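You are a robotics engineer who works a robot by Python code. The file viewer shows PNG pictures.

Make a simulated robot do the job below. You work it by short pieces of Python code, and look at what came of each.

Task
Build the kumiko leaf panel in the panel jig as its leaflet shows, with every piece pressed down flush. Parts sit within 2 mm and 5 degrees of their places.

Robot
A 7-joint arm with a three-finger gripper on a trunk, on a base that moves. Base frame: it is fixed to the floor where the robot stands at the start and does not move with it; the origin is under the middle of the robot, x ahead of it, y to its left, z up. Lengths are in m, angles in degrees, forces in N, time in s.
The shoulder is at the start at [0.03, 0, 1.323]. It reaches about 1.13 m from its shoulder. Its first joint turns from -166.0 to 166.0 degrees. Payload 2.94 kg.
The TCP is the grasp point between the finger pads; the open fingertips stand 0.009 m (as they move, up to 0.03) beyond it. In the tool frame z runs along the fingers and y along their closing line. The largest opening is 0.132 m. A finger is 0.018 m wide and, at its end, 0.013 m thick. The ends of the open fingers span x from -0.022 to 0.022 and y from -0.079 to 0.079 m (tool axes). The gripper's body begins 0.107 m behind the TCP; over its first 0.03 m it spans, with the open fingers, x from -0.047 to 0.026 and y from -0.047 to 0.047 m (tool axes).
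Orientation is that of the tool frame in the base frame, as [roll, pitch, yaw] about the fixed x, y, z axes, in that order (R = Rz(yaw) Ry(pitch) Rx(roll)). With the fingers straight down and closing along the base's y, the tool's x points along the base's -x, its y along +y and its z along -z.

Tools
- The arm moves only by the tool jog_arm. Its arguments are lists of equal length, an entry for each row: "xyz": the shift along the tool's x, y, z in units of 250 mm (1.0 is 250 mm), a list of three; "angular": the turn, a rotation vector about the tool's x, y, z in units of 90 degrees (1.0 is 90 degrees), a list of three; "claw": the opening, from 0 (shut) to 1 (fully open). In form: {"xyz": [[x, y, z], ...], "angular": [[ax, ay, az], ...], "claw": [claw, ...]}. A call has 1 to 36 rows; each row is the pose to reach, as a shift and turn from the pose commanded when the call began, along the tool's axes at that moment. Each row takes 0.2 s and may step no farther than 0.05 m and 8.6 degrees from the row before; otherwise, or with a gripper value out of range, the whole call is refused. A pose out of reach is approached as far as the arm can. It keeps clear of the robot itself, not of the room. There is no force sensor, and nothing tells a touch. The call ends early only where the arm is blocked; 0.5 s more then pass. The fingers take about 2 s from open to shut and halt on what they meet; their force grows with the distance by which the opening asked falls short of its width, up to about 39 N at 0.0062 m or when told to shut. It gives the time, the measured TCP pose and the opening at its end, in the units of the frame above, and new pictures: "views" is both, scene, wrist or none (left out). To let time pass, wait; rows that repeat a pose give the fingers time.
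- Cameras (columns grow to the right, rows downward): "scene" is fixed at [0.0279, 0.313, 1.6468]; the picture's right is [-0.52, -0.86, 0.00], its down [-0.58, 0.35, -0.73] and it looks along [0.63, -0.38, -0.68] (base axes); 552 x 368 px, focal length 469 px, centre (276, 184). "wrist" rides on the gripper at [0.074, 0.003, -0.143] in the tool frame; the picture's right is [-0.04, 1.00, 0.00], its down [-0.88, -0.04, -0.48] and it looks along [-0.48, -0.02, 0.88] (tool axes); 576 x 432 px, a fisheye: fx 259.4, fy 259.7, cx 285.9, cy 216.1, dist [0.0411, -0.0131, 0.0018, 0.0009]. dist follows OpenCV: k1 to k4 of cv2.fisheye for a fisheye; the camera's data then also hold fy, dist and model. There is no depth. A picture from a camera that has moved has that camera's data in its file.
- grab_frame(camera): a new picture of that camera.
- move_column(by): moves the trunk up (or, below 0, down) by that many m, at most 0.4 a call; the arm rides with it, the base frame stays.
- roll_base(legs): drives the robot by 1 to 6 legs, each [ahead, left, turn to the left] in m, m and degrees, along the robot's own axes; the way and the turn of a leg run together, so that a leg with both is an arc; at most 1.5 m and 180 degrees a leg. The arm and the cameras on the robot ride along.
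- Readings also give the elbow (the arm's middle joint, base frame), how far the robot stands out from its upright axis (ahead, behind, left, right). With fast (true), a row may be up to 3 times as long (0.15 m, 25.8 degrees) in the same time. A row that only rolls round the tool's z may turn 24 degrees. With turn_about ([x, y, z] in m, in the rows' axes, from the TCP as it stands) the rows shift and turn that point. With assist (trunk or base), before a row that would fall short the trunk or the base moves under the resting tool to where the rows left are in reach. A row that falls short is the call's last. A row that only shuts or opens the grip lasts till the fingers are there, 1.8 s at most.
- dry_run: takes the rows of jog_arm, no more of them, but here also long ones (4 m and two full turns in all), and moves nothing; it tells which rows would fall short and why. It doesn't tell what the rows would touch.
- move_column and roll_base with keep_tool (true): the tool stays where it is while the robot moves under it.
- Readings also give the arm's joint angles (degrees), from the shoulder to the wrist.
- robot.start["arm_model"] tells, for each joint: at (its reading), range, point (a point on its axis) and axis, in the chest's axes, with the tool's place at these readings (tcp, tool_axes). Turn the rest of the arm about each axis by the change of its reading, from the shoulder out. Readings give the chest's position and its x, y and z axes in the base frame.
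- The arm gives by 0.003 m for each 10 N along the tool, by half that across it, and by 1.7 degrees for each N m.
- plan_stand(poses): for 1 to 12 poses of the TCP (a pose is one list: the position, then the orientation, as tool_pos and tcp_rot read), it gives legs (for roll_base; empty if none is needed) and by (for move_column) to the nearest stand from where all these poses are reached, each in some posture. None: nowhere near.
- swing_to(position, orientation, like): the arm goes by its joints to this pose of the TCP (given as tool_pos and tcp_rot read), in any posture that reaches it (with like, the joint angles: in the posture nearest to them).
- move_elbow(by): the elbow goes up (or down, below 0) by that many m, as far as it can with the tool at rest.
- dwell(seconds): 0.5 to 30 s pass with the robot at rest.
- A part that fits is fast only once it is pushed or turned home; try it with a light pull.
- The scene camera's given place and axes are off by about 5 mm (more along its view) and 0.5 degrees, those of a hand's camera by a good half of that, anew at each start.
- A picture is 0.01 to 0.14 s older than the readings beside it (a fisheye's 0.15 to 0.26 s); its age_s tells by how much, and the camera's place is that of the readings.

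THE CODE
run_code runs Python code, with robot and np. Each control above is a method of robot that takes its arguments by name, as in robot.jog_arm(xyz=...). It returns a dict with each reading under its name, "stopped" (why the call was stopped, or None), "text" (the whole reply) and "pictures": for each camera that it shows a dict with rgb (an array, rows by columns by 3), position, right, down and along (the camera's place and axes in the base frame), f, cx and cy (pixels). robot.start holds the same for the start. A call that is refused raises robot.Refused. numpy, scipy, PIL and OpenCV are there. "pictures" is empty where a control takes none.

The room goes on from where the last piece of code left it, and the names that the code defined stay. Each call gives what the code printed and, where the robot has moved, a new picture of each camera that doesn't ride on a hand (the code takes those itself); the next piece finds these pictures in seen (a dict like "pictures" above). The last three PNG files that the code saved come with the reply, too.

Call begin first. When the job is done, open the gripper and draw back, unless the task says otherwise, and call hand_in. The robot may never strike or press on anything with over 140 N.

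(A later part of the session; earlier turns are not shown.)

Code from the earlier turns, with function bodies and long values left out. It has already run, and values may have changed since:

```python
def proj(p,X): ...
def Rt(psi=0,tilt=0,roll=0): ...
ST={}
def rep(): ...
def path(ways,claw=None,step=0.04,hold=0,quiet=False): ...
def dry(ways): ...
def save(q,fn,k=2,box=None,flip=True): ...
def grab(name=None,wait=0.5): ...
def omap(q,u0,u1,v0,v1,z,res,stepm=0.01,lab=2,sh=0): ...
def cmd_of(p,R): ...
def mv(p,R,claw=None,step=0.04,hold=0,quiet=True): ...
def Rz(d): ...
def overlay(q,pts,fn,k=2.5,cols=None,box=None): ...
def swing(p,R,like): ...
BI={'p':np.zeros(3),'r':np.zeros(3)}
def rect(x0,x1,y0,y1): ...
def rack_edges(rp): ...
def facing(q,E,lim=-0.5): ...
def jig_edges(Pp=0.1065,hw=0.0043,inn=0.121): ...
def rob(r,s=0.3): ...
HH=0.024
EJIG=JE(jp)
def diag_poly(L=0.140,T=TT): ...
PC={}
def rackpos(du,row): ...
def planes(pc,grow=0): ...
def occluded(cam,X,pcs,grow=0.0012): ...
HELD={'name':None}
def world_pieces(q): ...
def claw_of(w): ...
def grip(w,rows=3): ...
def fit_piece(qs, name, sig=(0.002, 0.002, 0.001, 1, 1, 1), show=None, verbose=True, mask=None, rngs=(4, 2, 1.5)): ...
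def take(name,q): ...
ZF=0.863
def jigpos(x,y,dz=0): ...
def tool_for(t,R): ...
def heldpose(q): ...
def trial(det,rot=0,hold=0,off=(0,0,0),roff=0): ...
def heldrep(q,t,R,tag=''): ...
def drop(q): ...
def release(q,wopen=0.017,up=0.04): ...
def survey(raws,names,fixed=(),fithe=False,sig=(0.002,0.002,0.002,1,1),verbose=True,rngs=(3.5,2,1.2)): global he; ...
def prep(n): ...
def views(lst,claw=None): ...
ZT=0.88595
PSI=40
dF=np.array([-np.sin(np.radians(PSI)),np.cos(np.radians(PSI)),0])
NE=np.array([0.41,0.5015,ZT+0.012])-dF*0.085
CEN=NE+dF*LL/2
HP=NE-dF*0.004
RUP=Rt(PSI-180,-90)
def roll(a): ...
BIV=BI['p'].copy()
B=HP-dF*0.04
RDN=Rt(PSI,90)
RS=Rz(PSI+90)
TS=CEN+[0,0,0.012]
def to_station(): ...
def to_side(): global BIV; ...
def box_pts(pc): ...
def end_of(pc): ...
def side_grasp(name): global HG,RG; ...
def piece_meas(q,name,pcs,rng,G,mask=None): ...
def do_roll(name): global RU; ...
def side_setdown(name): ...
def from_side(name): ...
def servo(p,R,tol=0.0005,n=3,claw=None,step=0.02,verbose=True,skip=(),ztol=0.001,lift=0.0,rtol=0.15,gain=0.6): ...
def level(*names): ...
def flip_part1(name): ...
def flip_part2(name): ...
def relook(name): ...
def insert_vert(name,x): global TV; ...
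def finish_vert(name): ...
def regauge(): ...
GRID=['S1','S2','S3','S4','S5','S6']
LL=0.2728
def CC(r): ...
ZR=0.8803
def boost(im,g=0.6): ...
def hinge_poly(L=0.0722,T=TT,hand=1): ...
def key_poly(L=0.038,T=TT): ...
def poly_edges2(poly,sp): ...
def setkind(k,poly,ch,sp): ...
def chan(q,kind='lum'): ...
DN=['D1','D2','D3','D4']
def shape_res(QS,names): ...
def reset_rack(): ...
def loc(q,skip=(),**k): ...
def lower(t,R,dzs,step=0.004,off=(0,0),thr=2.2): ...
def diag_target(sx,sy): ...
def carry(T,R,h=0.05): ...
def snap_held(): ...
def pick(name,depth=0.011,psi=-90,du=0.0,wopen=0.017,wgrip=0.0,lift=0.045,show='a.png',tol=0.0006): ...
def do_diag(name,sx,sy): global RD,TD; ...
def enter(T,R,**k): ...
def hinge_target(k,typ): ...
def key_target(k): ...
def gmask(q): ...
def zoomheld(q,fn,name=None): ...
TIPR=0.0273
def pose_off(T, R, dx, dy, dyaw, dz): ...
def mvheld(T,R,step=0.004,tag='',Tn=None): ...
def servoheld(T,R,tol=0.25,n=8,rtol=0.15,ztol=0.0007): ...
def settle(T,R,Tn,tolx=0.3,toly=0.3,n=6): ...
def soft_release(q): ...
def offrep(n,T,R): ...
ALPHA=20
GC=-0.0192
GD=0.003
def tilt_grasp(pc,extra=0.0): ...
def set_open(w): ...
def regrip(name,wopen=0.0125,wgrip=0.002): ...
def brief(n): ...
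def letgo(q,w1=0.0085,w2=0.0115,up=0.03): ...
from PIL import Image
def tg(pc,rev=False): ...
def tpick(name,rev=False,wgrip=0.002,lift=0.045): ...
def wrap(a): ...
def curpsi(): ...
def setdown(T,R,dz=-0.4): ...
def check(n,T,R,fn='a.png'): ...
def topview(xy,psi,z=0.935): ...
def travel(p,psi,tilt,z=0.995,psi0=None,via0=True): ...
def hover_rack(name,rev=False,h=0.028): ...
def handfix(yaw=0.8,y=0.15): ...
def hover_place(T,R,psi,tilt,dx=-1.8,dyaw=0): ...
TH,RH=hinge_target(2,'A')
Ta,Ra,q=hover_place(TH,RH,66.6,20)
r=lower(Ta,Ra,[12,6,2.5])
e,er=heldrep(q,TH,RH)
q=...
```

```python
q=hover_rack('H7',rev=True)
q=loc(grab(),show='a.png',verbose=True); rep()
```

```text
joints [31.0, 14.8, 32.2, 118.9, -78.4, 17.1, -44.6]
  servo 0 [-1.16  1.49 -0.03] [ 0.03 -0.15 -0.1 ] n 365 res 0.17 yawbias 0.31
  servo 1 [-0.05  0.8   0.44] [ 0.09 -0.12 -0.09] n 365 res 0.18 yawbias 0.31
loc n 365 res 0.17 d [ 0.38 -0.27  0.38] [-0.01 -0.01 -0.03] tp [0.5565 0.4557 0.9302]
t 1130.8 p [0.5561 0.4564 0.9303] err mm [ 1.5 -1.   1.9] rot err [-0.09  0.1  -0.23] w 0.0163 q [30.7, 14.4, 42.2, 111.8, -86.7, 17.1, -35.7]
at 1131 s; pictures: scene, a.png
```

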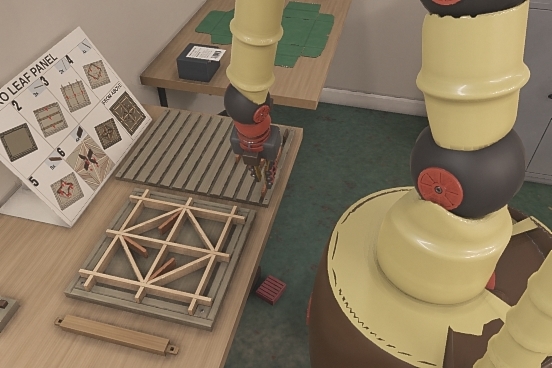

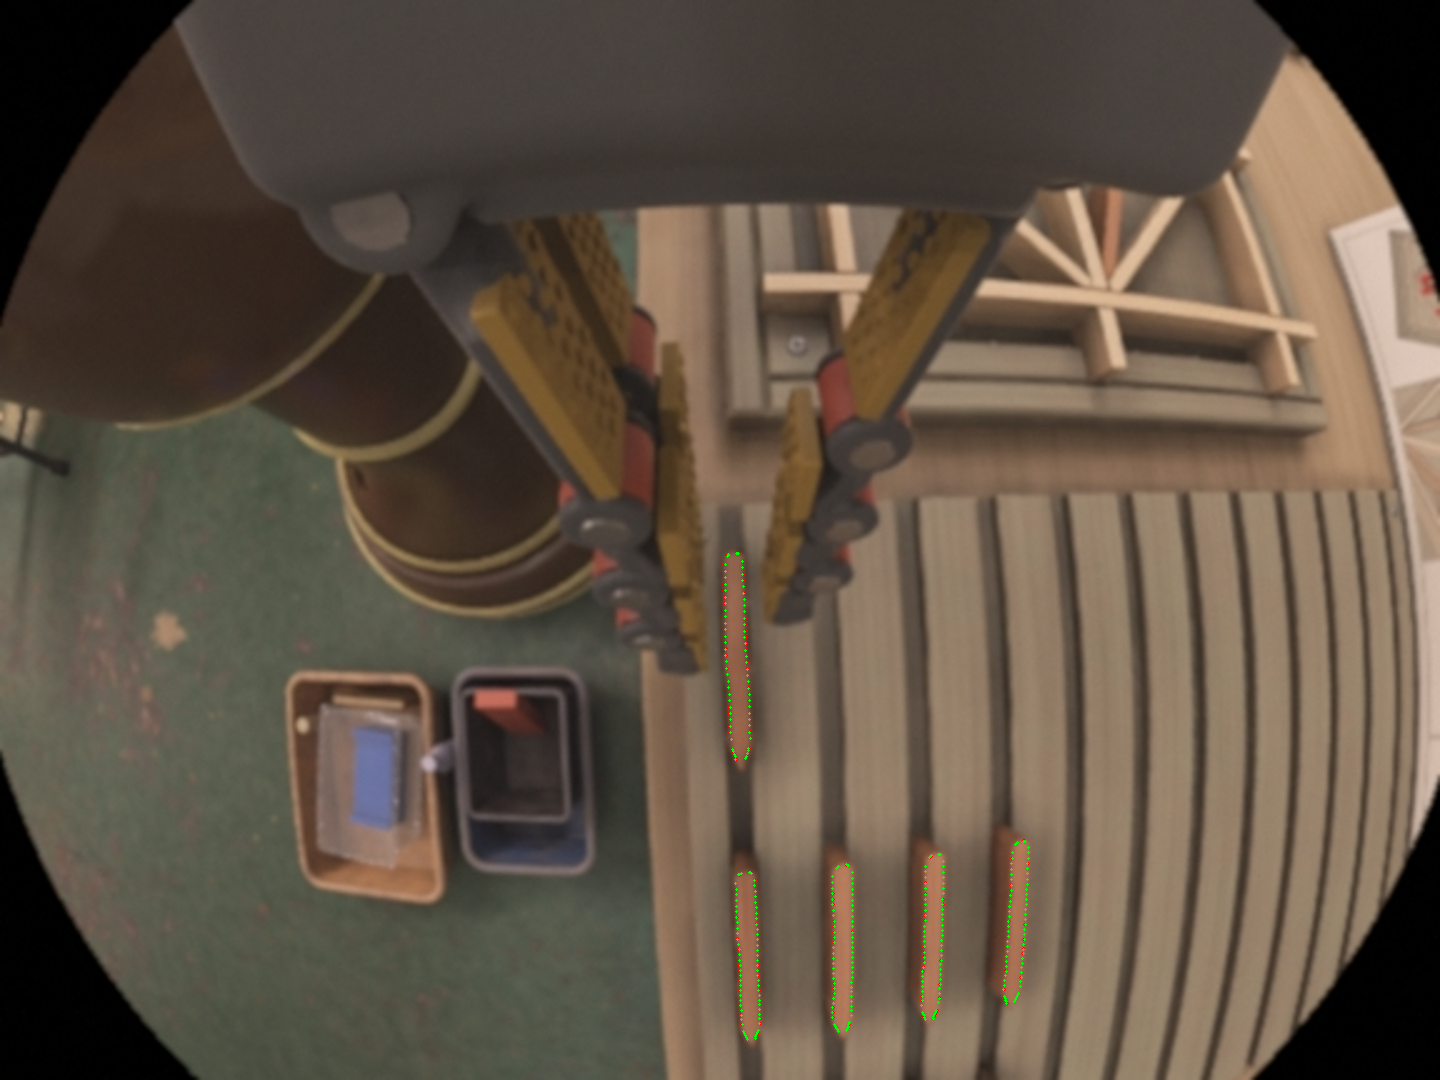

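```python
q=tpick('H7',rev=True)
print(HELD); print(heldpose(q))
overlay(q,[proj(q,box_pts(world_pieces(q)['H7']))],'c.png',k=6,box=(620,480,860,900))
```

```text
above (array([ 0.0003, -0.0001, -0.0001]), array([ 0.0715, -0.058 , -0.059 ])) 0.0163
at (array([ 0.0003,  0.0001, -0.0002]), array([ 0.0646, -0.0681, -0.0803])) n 343
closed (array([-0.    ,  0.0002, -0.0007]), array([ 0.2669, -0.1747, -0.1409])) n 270 w 0.0068
HELD pre [0.0193 0.0002 0.0313]
HELD post [0.0189 0.0002 0.0316]
w 0.0068
{'name': 'H7', 'R': array([[ 0.9407,  0.    ,  0.3392],
       [ 0.    , -1.    ,  0.    ],
       [ 0.3392,  0.    , -0.9407]]), 't': array([0.0191, 0.0002, 0.0315])}
(array([0.5849, 0.4566, 0.9244]), array([[ 1.    ,  0.0012,  0.0008],
       [-0.0012,  1.    ,  0.0044],
       [-0.0008, -0.0044,  1.    ]]))
at 1140 s; pictures: scene, a.png, b.png, c.png
```

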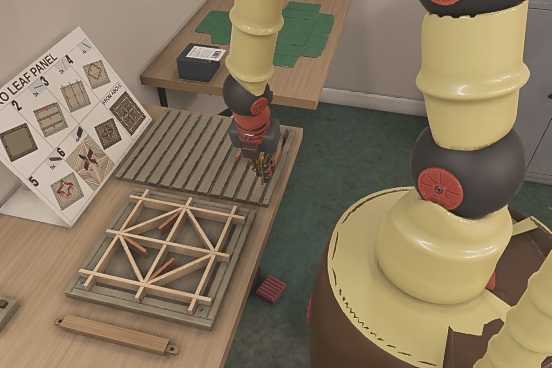

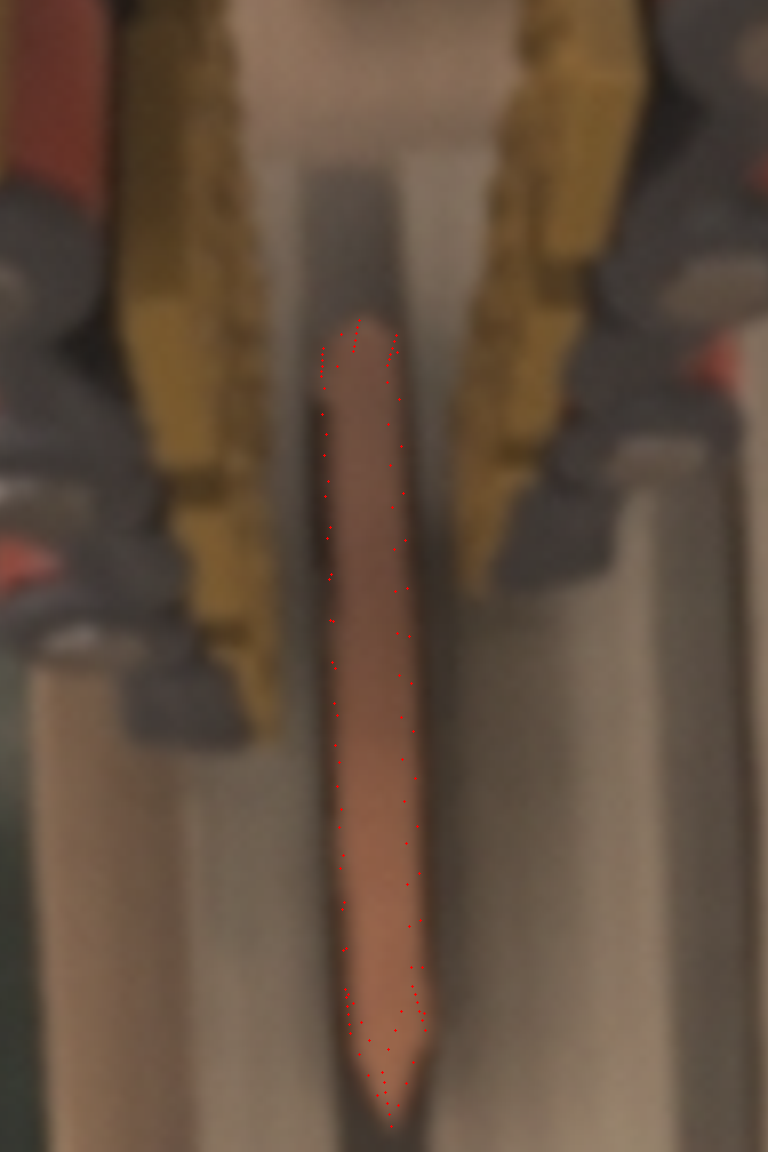

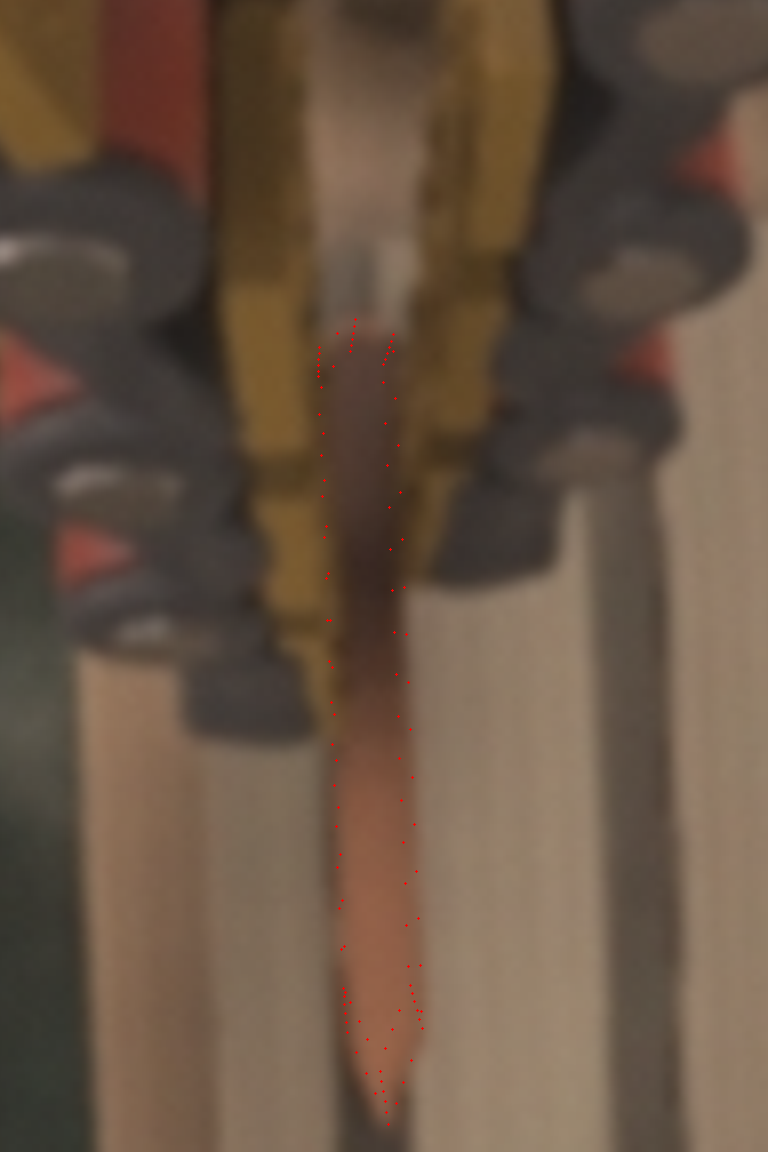

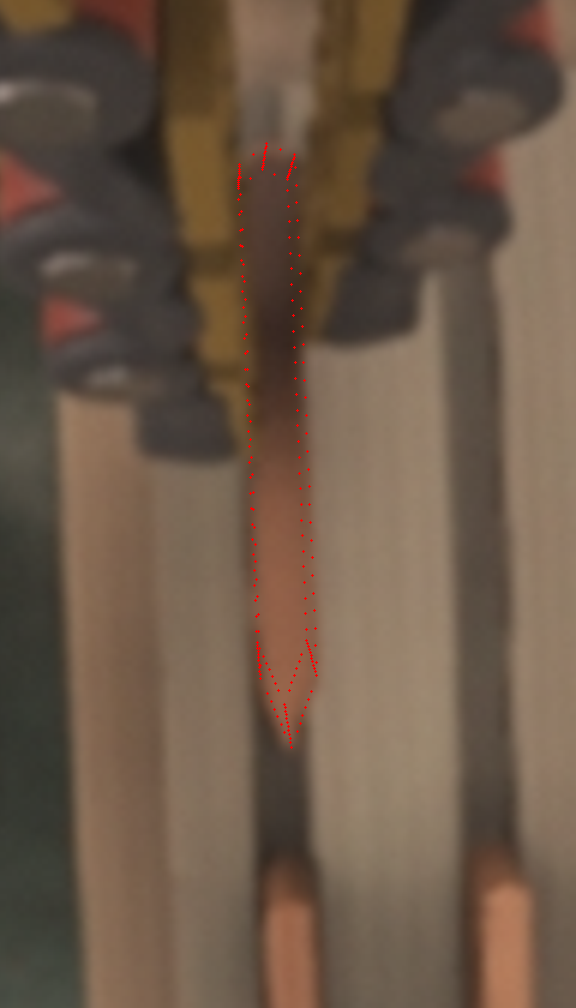

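```python
TH,RH=hinge_target(3,'A')
Ta,Ra,q=hover_place(TH,RH,-22.6,-20)
r=enter(Ta,Ra,tol=0.4,off=(0,0),ytol=0.25)
print(r[0])
if r[0]:
    r=lower(Ta,Ra,[12,6,2.5])
    q=settle(*pose_off(TH,RH,0.4,0.1,-0.15,1.2),(TH,RH),tolx=0.45,toly=0.35)
q=loc(grab()); heldrep(q,TH,RH)
overlay(q,[proj(q,box_pts(world_pieces(q)['H7']))],'c.png',k=6,box=(560,480,920,900)); save(q,'b.png',2)
```

```text
joints [15.5, 38.8, 1.9, 110.4, 3.2, 48.6, 4.4]
 piece off mm [-1.78 -0.81 33.72] deg [-0.12 -0.2   0.11] w 0.0068 res 0.22
t 1148.7 p [0.3785 0.5738 0.9431] err mm [1.3 0.7 1.7] rot err [-0.03  0.12 -0.21] w 0.0068 q [15.5, 43.3, 4.2, 108.3, 3.6, 43.7, 3.8]
try 0 hover piece off mm [-0.08 -0.24 25.24] deg [-0.14 -0.22  0.13] w 0.0068 res 0.22
dz 21.5 piece off mm [ 0.43 -0.55 21.76] deg [-0.09 -0.14  0.12] w 0.0068 res 0.23
dz 18.5 piece off mm [ 0.48 -0.62 18.46] deg [-0.09 -0.23  0.16] w 0.0068 res 0.23
True
dz 12 piece off mm [ 0.29  0.46 12.18] deg [-0.12 -0.2   0.12] w 0.0068 res 0.23
dz 6 piece off mm [-0.02  0.6   6.56] deg [-0.14 -0.22  0.13] w 0.0068 res 0.23
dz 2.5 piece off mm [-0.46 -0.26  2.97] deg [-0.16 -0.26  0.14] w 0.0068 res 0.23
settle piece off mm [-0.17  0.53  1.  ] deg [-0.11 -0.2   0.14] w 0.0068 res 0.23
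settle piece off mm [0.18 0.35 1.47] deg [-0.1  -0.21  0.18] w 0.0068 res 0.24
 piece off mm [0.11 0.32 1.43] deg [-0.1  -0.22  0.17] w 0.0068 res 0.23
at 1163 s; pictures: scene, c.png, b.png
```

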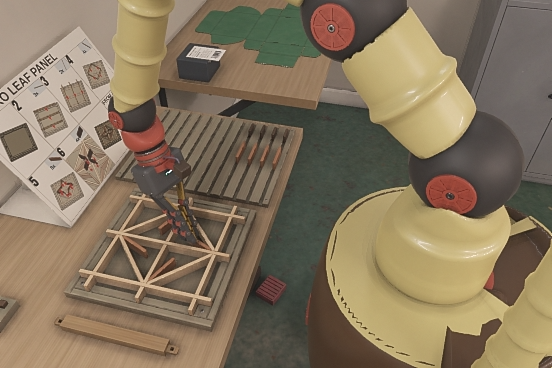

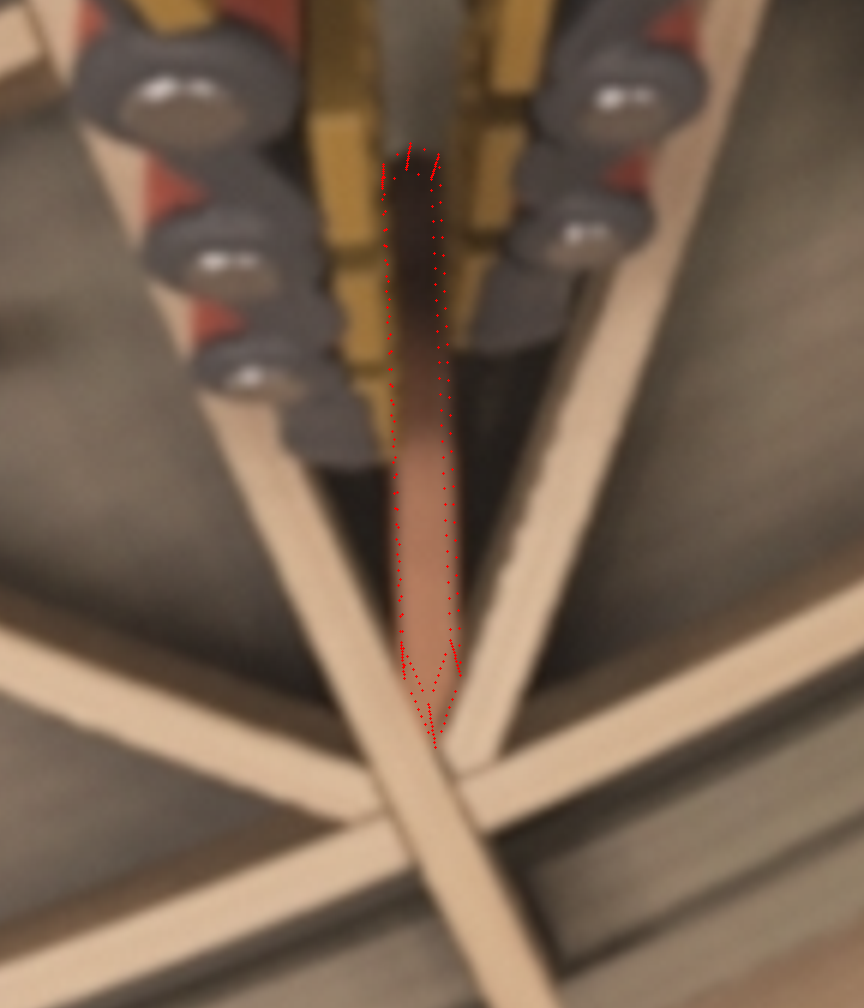

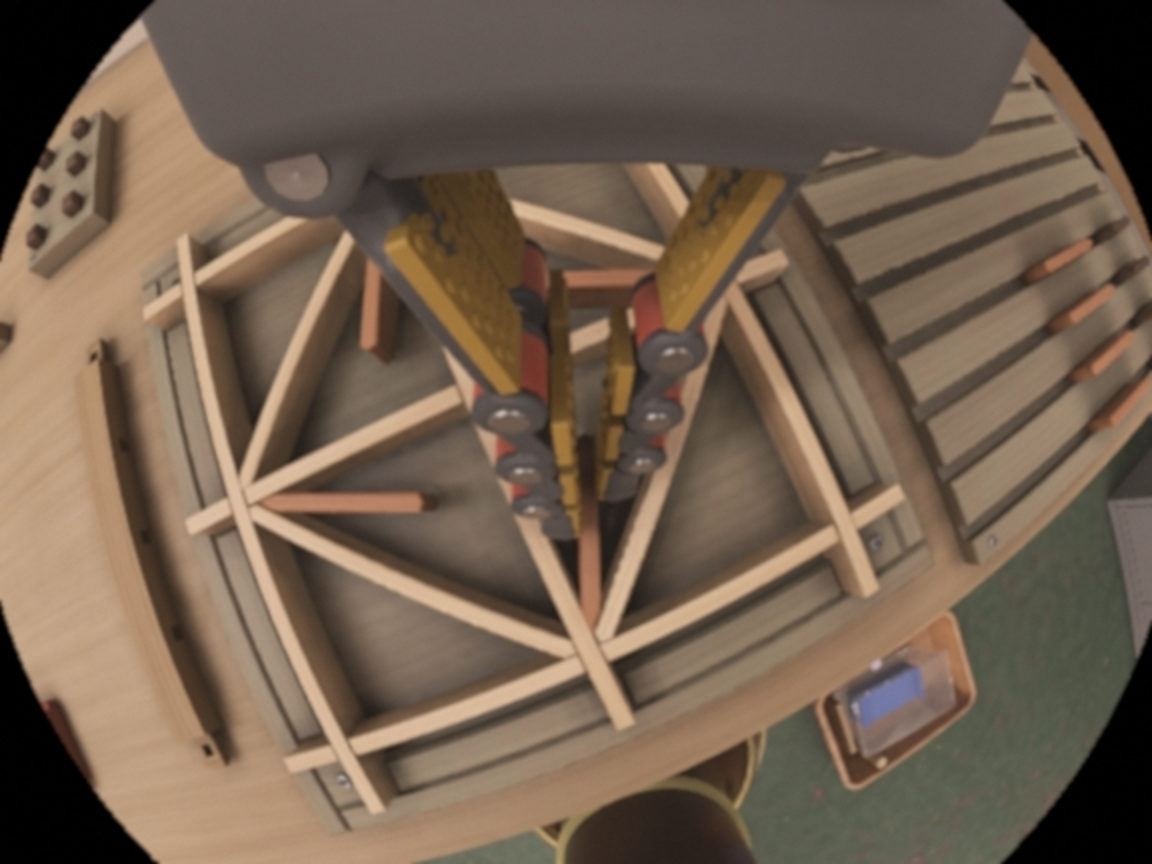

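```python
q=setdown(TH,RH)
n=letgo(q)
q=check(n,TH,RH)
a=ST['p']-BI['p']; mv([a[0],a[1],0.96],ST['R'])
raws=[topview(PC['H7']['t'],-22.5),topview(PC['H5']['t'],-22.5),topview(PC['H5']['t'],-100),topview(PC['H7']['t'],-100)]
Q=survey(raws,['H1','H3','H5','H7'],fixed=GRID+DN,sig=(0.002,0.002,0.0002,0.1,1),verbose=False)
AS={'H1':0,'H3':1,'H5':2,'H7':3}
for n,k in AS.items(): offrep(n,*hinge_target(k,'A'))
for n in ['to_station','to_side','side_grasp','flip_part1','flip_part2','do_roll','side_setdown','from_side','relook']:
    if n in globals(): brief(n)
print(PSI,NE,CEN,HP,B,TS,RS,LL,BIV,BI)
```

```text
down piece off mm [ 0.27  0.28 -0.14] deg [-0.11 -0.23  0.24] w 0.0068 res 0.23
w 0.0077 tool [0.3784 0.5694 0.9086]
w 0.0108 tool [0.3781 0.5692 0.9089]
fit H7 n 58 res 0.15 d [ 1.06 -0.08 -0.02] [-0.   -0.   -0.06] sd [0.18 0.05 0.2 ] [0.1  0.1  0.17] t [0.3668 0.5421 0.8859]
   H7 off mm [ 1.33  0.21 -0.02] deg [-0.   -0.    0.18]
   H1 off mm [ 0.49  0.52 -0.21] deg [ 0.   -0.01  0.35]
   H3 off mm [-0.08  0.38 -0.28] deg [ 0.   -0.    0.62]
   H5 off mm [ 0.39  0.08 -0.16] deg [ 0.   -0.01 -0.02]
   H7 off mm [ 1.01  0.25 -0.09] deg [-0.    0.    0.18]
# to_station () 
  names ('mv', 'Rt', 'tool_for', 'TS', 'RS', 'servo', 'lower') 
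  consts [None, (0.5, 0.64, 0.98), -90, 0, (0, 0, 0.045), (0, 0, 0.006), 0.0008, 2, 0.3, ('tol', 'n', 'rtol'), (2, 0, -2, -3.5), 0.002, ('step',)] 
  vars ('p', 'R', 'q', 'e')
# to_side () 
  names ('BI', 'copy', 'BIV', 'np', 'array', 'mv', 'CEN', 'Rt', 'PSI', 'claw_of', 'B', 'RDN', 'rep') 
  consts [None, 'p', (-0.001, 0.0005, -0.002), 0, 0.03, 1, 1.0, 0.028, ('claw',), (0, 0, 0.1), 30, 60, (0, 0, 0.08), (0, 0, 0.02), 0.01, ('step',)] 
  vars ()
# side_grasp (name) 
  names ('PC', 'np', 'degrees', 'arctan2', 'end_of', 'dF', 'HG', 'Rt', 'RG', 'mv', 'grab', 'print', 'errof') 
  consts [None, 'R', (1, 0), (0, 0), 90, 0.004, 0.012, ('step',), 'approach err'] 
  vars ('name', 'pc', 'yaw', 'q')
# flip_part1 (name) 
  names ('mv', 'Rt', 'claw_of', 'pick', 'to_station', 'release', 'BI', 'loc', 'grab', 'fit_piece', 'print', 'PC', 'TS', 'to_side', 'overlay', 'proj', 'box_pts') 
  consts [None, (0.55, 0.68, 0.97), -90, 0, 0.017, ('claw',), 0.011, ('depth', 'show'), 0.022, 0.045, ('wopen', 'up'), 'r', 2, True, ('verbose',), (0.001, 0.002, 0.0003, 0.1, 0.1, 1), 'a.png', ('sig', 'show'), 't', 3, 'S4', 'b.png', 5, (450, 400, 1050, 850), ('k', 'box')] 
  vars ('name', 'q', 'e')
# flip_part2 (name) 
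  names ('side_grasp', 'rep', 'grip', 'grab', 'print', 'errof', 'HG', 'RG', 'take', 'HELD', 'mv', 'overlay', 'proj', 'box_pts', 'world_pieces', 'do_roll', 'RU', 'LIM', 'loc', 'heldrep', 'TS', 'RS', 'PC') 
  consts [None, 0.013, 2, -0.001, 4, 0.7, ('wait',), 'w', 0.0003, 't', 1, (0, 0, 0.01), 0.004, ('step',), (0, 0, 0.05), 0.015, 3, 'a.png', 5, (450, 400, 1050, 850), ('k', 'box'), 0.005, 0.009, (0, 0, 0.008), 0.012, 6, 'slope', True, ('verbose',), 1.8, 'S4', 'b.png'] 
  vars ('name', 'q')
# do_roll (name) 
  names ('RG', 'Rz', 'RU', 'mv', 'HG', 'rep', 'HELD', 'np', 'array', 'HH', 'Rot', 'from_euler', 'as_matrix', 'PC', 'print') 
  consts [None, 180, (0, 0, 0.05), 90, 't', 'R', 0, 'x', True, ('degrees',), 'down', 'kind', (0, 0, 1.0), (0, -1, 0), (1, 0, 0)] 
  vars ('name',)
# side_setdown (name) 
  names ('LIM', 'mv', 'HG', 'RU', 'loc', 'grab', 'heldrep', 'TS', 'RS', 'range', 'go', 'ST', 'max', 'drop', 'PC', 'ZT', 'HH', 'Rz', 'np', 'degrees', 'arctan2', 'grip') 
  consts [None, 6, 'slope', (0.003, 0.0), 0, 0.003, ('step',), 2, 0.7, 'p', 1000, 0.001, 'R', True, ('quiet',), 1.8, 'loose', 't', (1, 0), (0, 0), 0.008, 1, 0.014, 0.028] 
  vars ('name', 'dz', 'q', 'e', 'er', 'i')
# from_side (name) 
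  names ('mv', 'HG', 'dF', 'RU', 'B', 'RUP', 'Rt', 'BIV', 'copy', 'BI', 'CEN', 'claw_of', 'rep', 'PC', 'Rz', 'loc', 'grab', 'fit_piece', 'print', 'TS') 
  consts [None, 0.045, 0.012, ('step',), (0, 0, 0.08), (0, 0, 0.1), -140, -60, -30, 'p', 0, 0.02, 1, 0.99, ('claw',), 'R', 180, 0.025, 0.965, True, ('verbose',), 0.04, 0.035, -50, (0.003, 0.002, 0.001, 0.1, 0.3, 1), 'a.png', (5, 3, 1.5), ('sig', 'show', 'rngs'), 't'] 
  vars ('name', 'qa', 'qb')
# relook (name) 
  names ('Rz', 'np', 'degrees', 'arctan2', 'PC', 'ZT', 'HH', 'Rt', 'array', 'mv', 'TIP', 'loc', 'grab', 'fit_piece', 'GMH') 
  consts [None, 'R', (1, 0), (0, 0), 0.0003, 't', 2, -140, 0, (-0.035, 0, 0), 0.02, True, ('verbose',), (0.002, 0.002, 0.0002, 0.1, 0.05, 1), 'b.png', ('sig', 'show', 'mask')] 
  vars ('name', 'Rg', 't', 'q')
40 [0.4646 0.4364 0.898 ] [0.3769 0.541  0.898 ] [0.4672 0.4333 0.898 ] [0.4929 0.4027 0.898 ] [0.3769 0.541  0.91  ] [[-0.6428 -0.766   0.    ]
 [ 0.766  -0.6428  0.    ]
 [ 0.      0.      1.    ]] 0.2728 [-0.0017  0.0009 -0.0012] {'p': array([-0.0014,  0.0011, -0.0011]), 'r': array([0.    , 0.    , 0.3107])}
at 1180 s; pictures: scene, a.png
```

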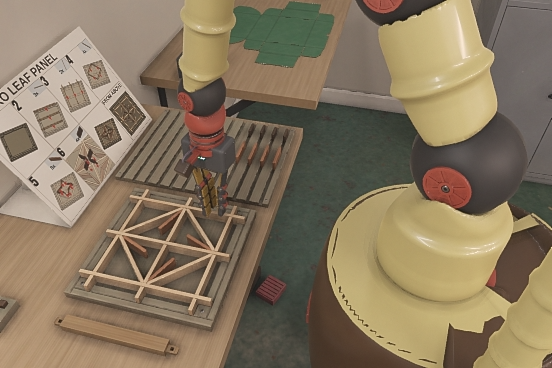

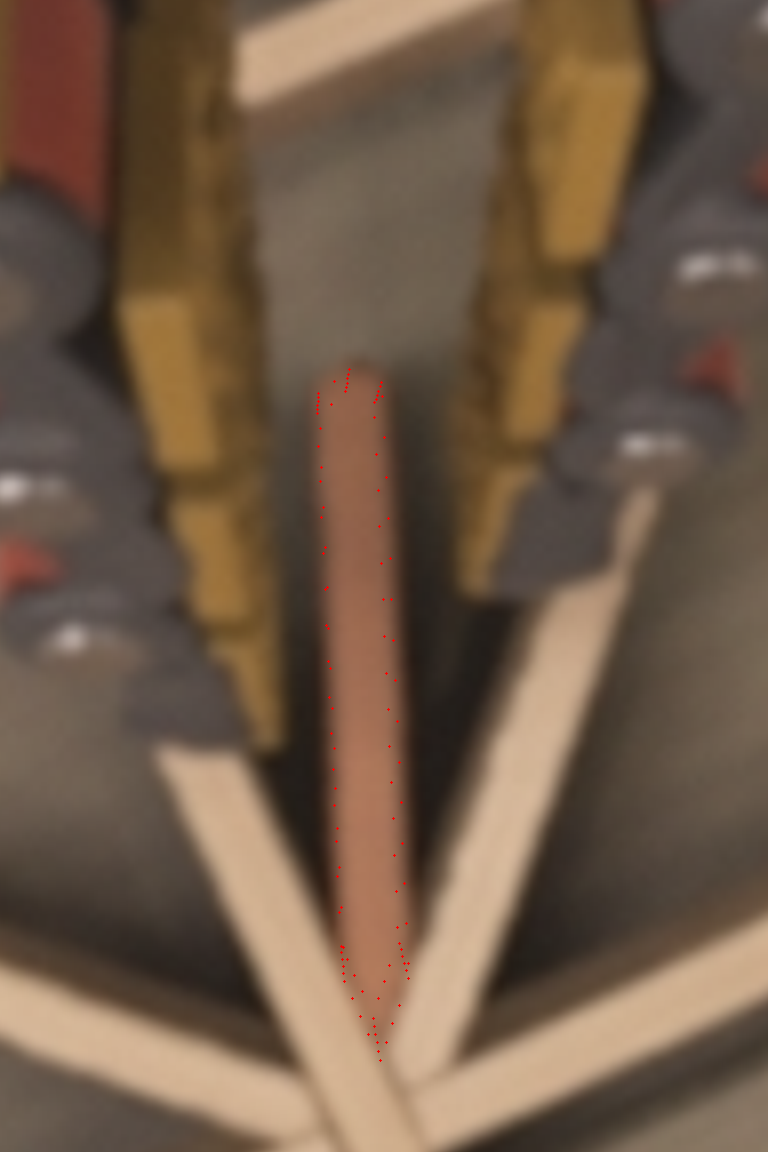

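```python
E_=np.asarray(EJIG)
print(E_.shape, np.unique(E_[:,2].round(4)), E_[:,:2].min(0),E_[:,:2].max(0))
print(dF,ZF,ZT,ZR)
raw=topview((0.475,0.475),-100,z=0.94)
q=loc(grab(),verbose=True)
im=omap(q,0.40,0.56,0.40,0.54,ZT,0.00016)
print(type(im))
im.save('a.png')
im=omap(q,0.40,0.56,0.40,0.54,float(E_[:,2].max()),0.00016); im.save('b.png')
```

```text
(440, 9) [0.8683] [0.2174 0.4757] [0.4815 0.7399]
[-0.6428  0.766   0.    ] 0.863 0.88595 0.8803
loc n 25 res 0.13 d [ 0.09 -0.45 -0.08] [-0.01  0.   -0.01] tp [0.5495 0.4624 0.9397]
<class 'numpy.ndarray'>
Traceback (most recent call last):
  File "code106", line 9, in <module>
    im.save('a.png')
    ^^^^^^^
AttributeError: 'numpy.ndarray' object has no attribute 'save'. Did you mean: 'ravel'?
at 1183 s; pictures: scene
```

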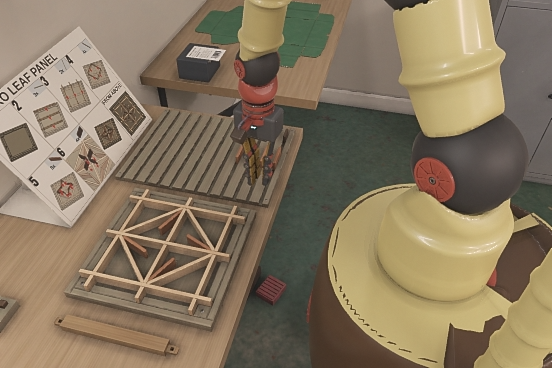

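```python
from PIL import ImageDraw
NH=np.array([0.476,0.455]); nF=np.array([dF[1],-dF[0]])
def stn(s,n): return NH+dF[:2]*s+nF*n
res=0.00016
def drawmap(z,fn):
    im=Image.fromarray(omap(q,0.40,0.56,0.40,0.54,z,res).astype(np.uint8)); d=ImageDraw.Draw(im)
    def P_(p): return ((p[0]-0.40)/res,(0.54-p[1])/res)
    for poly,c in (([(0,-.0035),(.0707,-.0035),(.0707,.0035),(0,.0035)],(255,0,0)),([(-.05,.0035),(.0183,.0035),(.0183,.027),(-.05,.027)],(0,255,0)),([(-.05,-.0035),(.0183,-.0035),(.0183,-.027),(-.05,-.027)],(0,255,0))):
        d.polygon([P_(stn(*a)) for a in poly],outline=c)
    im.save(fn)
drawmap(ZT,'a.png'); save(q,'b.png',2)
```

```text
at 1183 s; pictures: a.png, b.png
```

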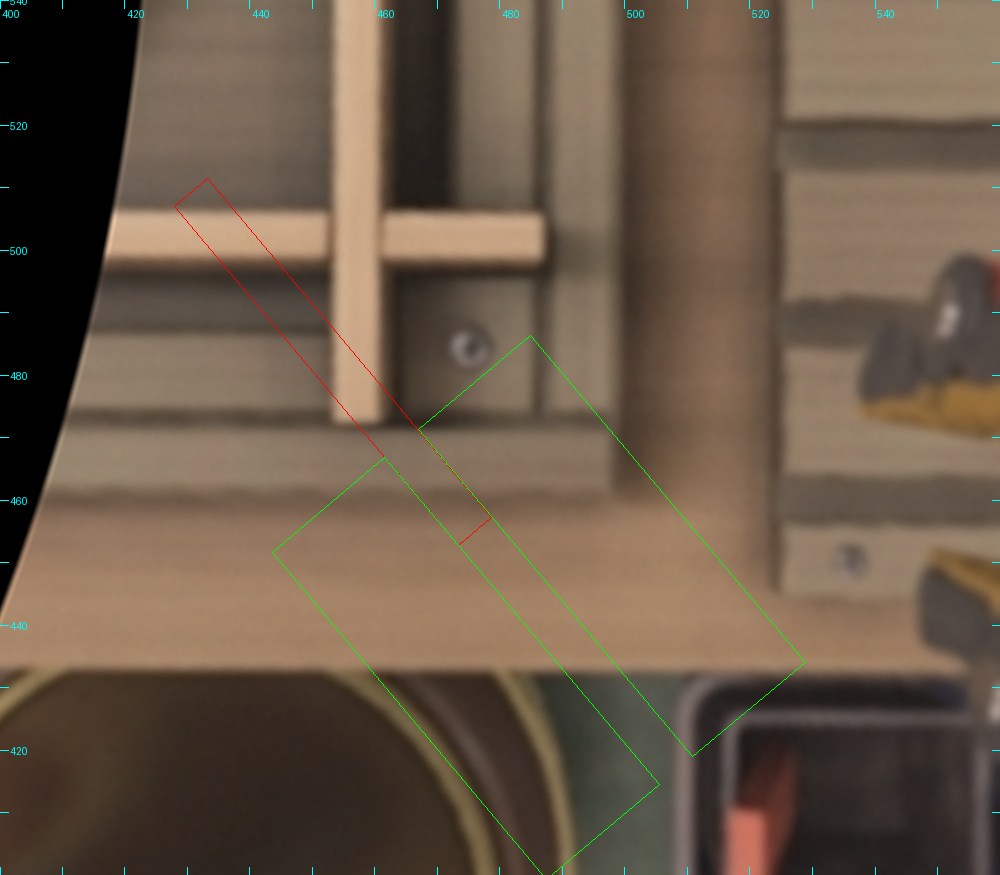

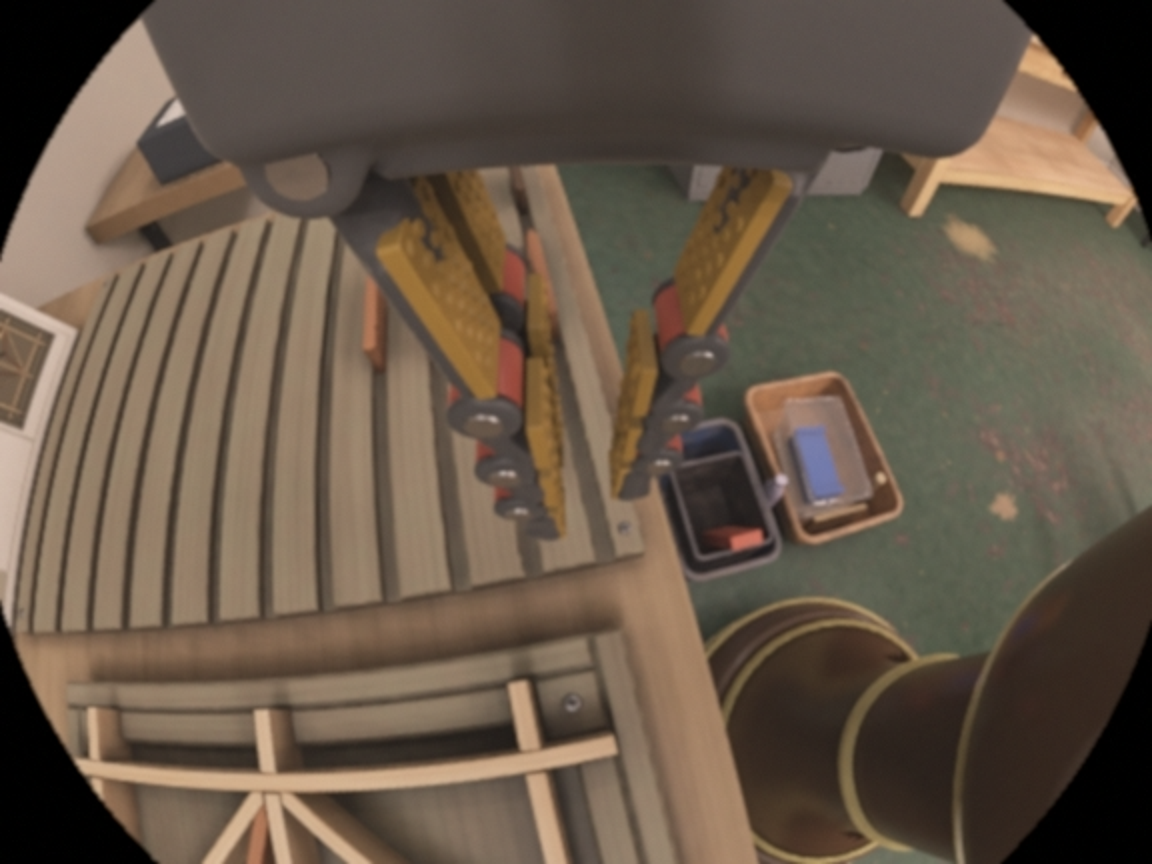

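```python
dF3=np.array([dF[0],dF[1],0.0])
RSH=Rz(130); TSH=np.r_[stn(0.0354,0),ZT+HH]
HGh=np.r_[stn(-0.009,0),ZT+0.012]; Bh=HGh-0.04*dF3
print(np.allclose(RDN,Rt(40,90)),np.allclose(RUP,RDN@Rz(180)),HGh,Bh)
route=[([0.47,0.47,1.0],Rt(-30,0)),([0.47,0.47,1.0],Rt(40,0)),(Bh+[0,0,0.1],Rt(40,30)),(Bh+[0,0,0.1],Rt(40,60)),(Bh+[0,0,0.08],RDN),(Bh,RDN),(HGh,RDN),(HGh+[0,0,0.05],RDN),(HGh+[0,0,0.05],RDN@Rz(90)),(HGh+[0,0,0.05],RUP),(HGh,RUP),(Bh,RUP),(Bh+[0,0,0.08],RUP),(Bh+[0,0,0.1],Rt(-140,-60)),(Bh+[0,0,0.1],Rt(-140,-30)),([0.47,0.47,0.99],Rt(-140,0))]
dry(route); rep()
```

```text
True True [0.4818 0.4481 0.898 ] [0.5075 0.4175 0.898 ]
every row is in reach
t 1182.9 p [0.5489 0.4613 0.9411] err mm [ 2.4 -1.9  2.2] rot err [ 0.13  0.18 -0.11] w 0.016 q [39.7, 30.0, 15.6, 120.3, 1.1, 13.9, 58.9]
at 1183 s; pictures: scene
```

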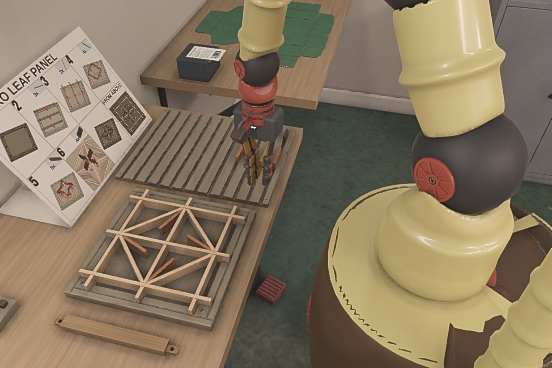

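```python
q=hover_rack('H2')
q=tpick('H2')
handfix(0.5,0.1)
p,Rg=tool_for(TSH,RSH)
travel(p,39.5,20)
q=servoheld(TSH+[0,0,0.008],RSH,tol=0.6,n=3,rtol=0.3,ztol=0.001)
q=loc(grab(),verbose=True); heldrep(q,TSH,RSH); rep(); save(q,'c.png',2)
```

```text
joints [35.2, 30.9, 20.1, 103.9, -51.0, 20.8, 102.5]
  servo 0 [-0.69  0.91 -0.08] [ 0.05 -0.39  0.09] n 258 res 0.28 yawbias 0.31
above (array([-0.0002, -0.0007, -0.0002]), array([ 0.1229, -0.3539,  0.1329])) 0.016
at (array([ 0.0004,  0.0001, -0.0001]), array([ 0.1019, -0.3538,  0.1533])) n 217
closed (array([ 0.0004,  0.0005, -0.0007]), array([ 0.1731, -0.0242, -0.0822])) n 120 w 0.0068
HELD pre [-0.0196  0.0002  0.0312]
HELD post [-0.0192  0.0002  0.0318]
w 0.0024
joints [44.5, 10.3, 34.8, 119.8, 59.2, 23.6, -140.8]
loc n 10 res 0.29 d [ 0.45 -0.14 -0.3 ] [-0.01 -0.01 -0.01] tp [0.472  0.4591 0.9421]
 piece off mm [-0.65  0.53  9.32] deg [ 0.   -0.2   0.15] w 0.0024 res 0.29
t 1212.7 p [0.4723 0.4602 0.9416] err mm [ 0.8 -0.2  1.8] rot err [ 0.1   0.08 -0.11] w 0.0024 q [44.7, 12.2, 44.8, 112.0, 67.4, 21.8, -149.9]
at 1213 s; pictures: scene, a.png, b.png, c.png
```

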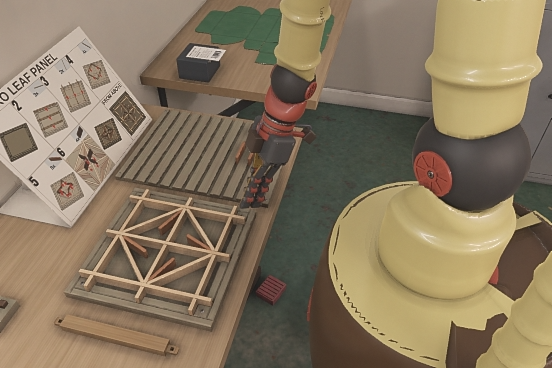

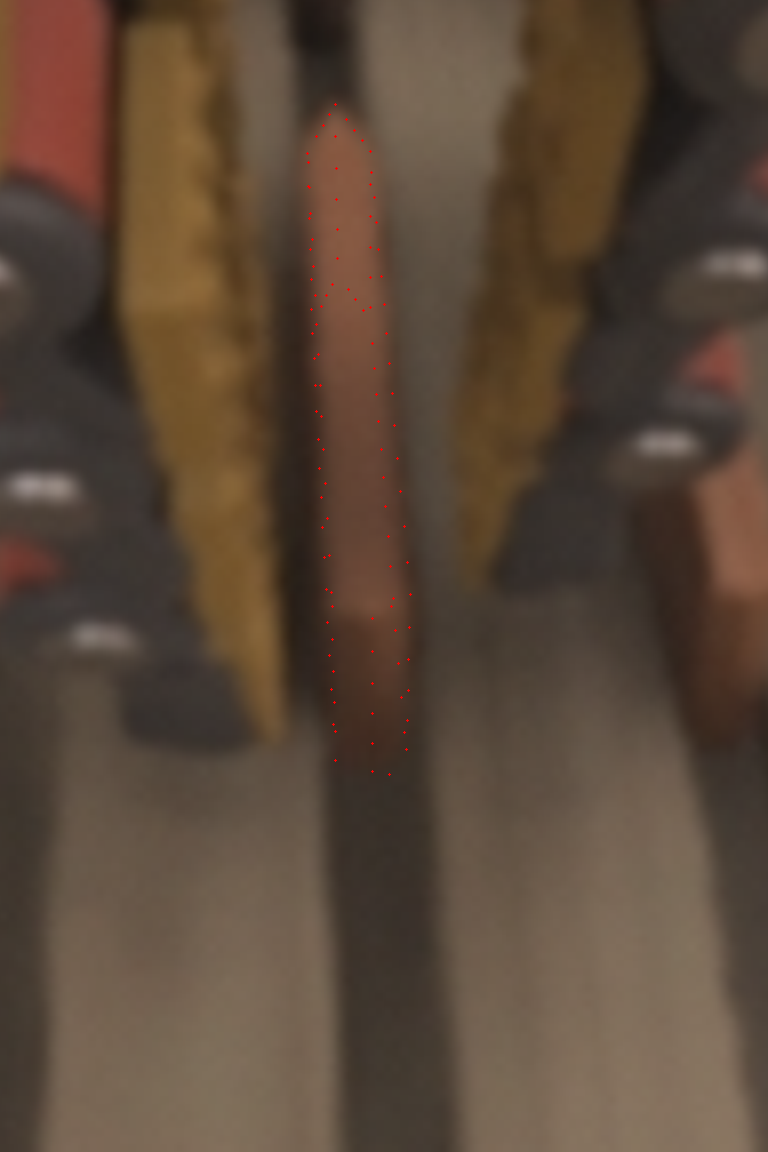

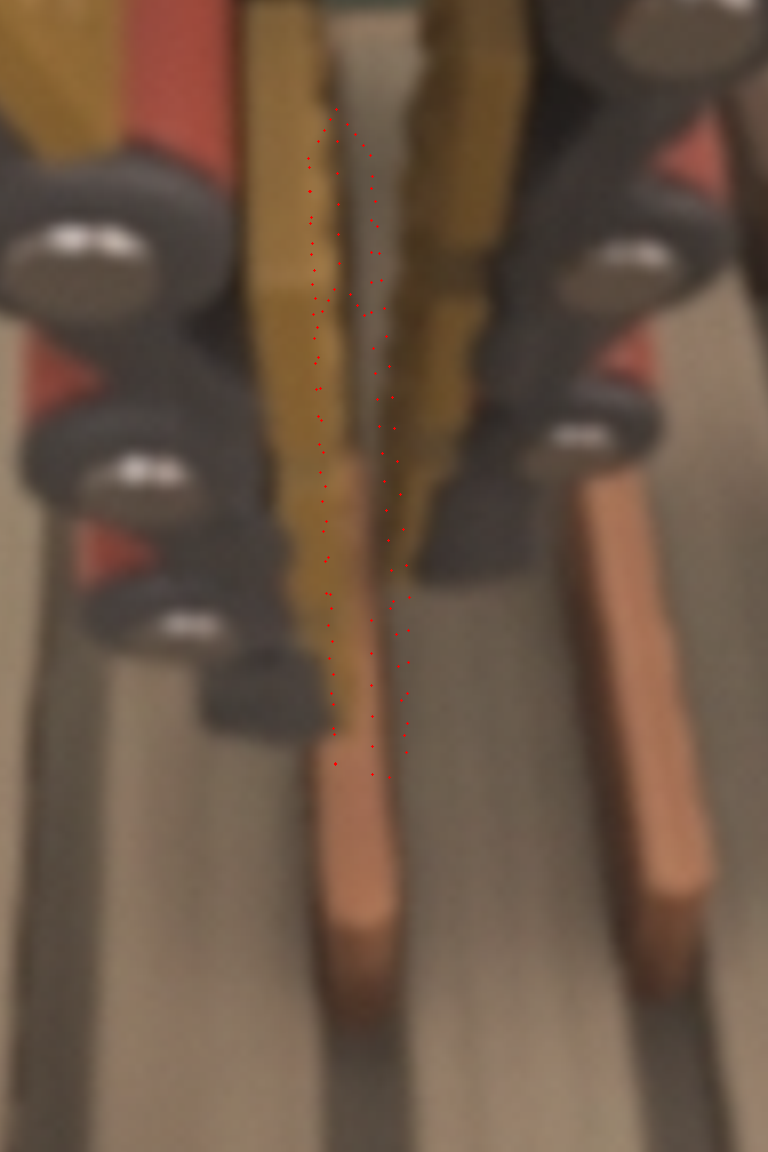

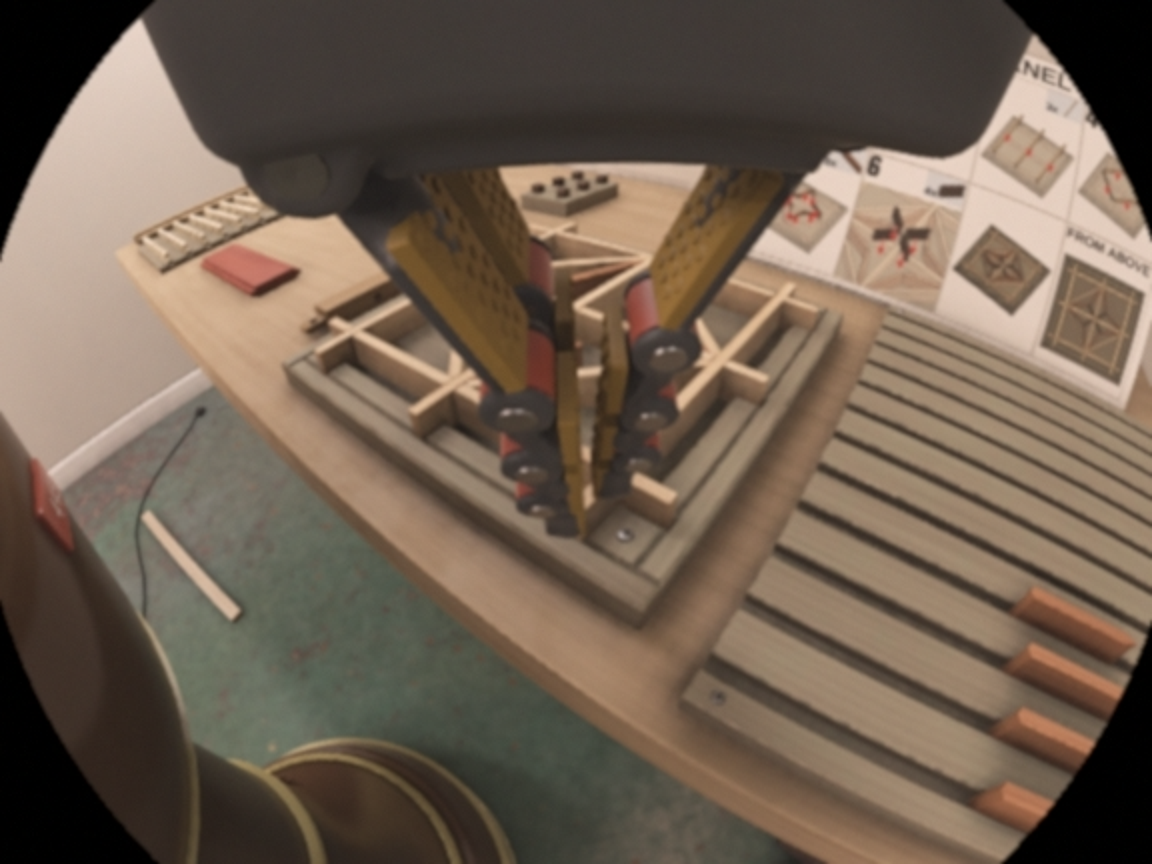

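```python
HELD['name']=None
print(PC['H2'])
def tg(pc,rev=False,alpha=None,gc=None,gd=None):
    alpha=ALPHA if alpha is None else alpha; gc=GC if gc is None else gc; gd=GD if gd is None else gd
    yaw=np.degrees(np.arctan2(pc['R'][1,0],pc['R'][0,0]))
    Rg=Rt(yaw+90,-alpha) if rev else Rt(yaw-90,alpha)
    return pc['t']+pc['R']@np.array([gc,0,-gd])-Rg[:,2]*TIPR, Rg
def hover_rack(name,rev=False,h=0.028,z=0.97,**k):
    p,Rg=tg(PC[name],rev,**k)
    al=k.get('alpha',ALPHA)
    yaw=np.degrees(np.arctan2(PC[name]['R'][1,0],PC[name]['R'][0,0]))
    travel(p,wrap(yaw+90) if rev else wrap(yaw-90),-al if rev else al,z=z)
    mv(p+[0,0,h],Rg)
    set_open(0.017)
    q=servo(p+[0,0,h],Rg,n=2,tol=0.001,ztol=0.0015,rtol=0.4,verbose=True)
    return q
VG=dict(alpha=0,gc=-0.006,gd=0.0105)
q=hover_rack('H2',rev=True,h=0.03,z=0.98,**VG)
q=loc(grab(),skip=('H2',),verbose=True)
t0=PC['H2']['t'].copy()
fit_piece(q,'H2',sig=(0.003,0.001,0.001,1,1,1),show='a.png'); print(PC['H2']['t']-t0)
```

```text
{'kind': 'hinge', 'R': array([[ 1.   ,  0.002, -0.   ],
       [-0.002,  1.   ,  0.   ],
       [ 0.   , -0.   ,  1.   ]]), 't': array([0.6902, 0.5524, 0.8799])}
joints [44.3, 37.2, 14.0, 95.2, 0.6, 33.5, -135.0]
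  servo 0 [-0.97  1.89 -0.3 ] [-0.08 -0.35 -0.19] n 426 res 0.28 yawbias 0.31
  servo 1 [-0.97  0.79  0.24] [ 0.04 -0.29 -0.21] n 427 res 0.30 yawbias 0.31
loc n 349 res 0.27 d [-0.46  0.96  0.25] [0.01 0.04 0.1 ] tp [0.685  0.5516 0.9265]
fit H2 n 73 res 0.21 d [-1.79  0.09 -0.56] [-0.08  0.2   0.45] sd [0.33 0.05 0.78] [1.   0.75 0.13] t [0.6884 0.5525 0.8793]
[-0.0018  0.0001 -0.0006]
at 1219 s; pictures: scene, a.png
```

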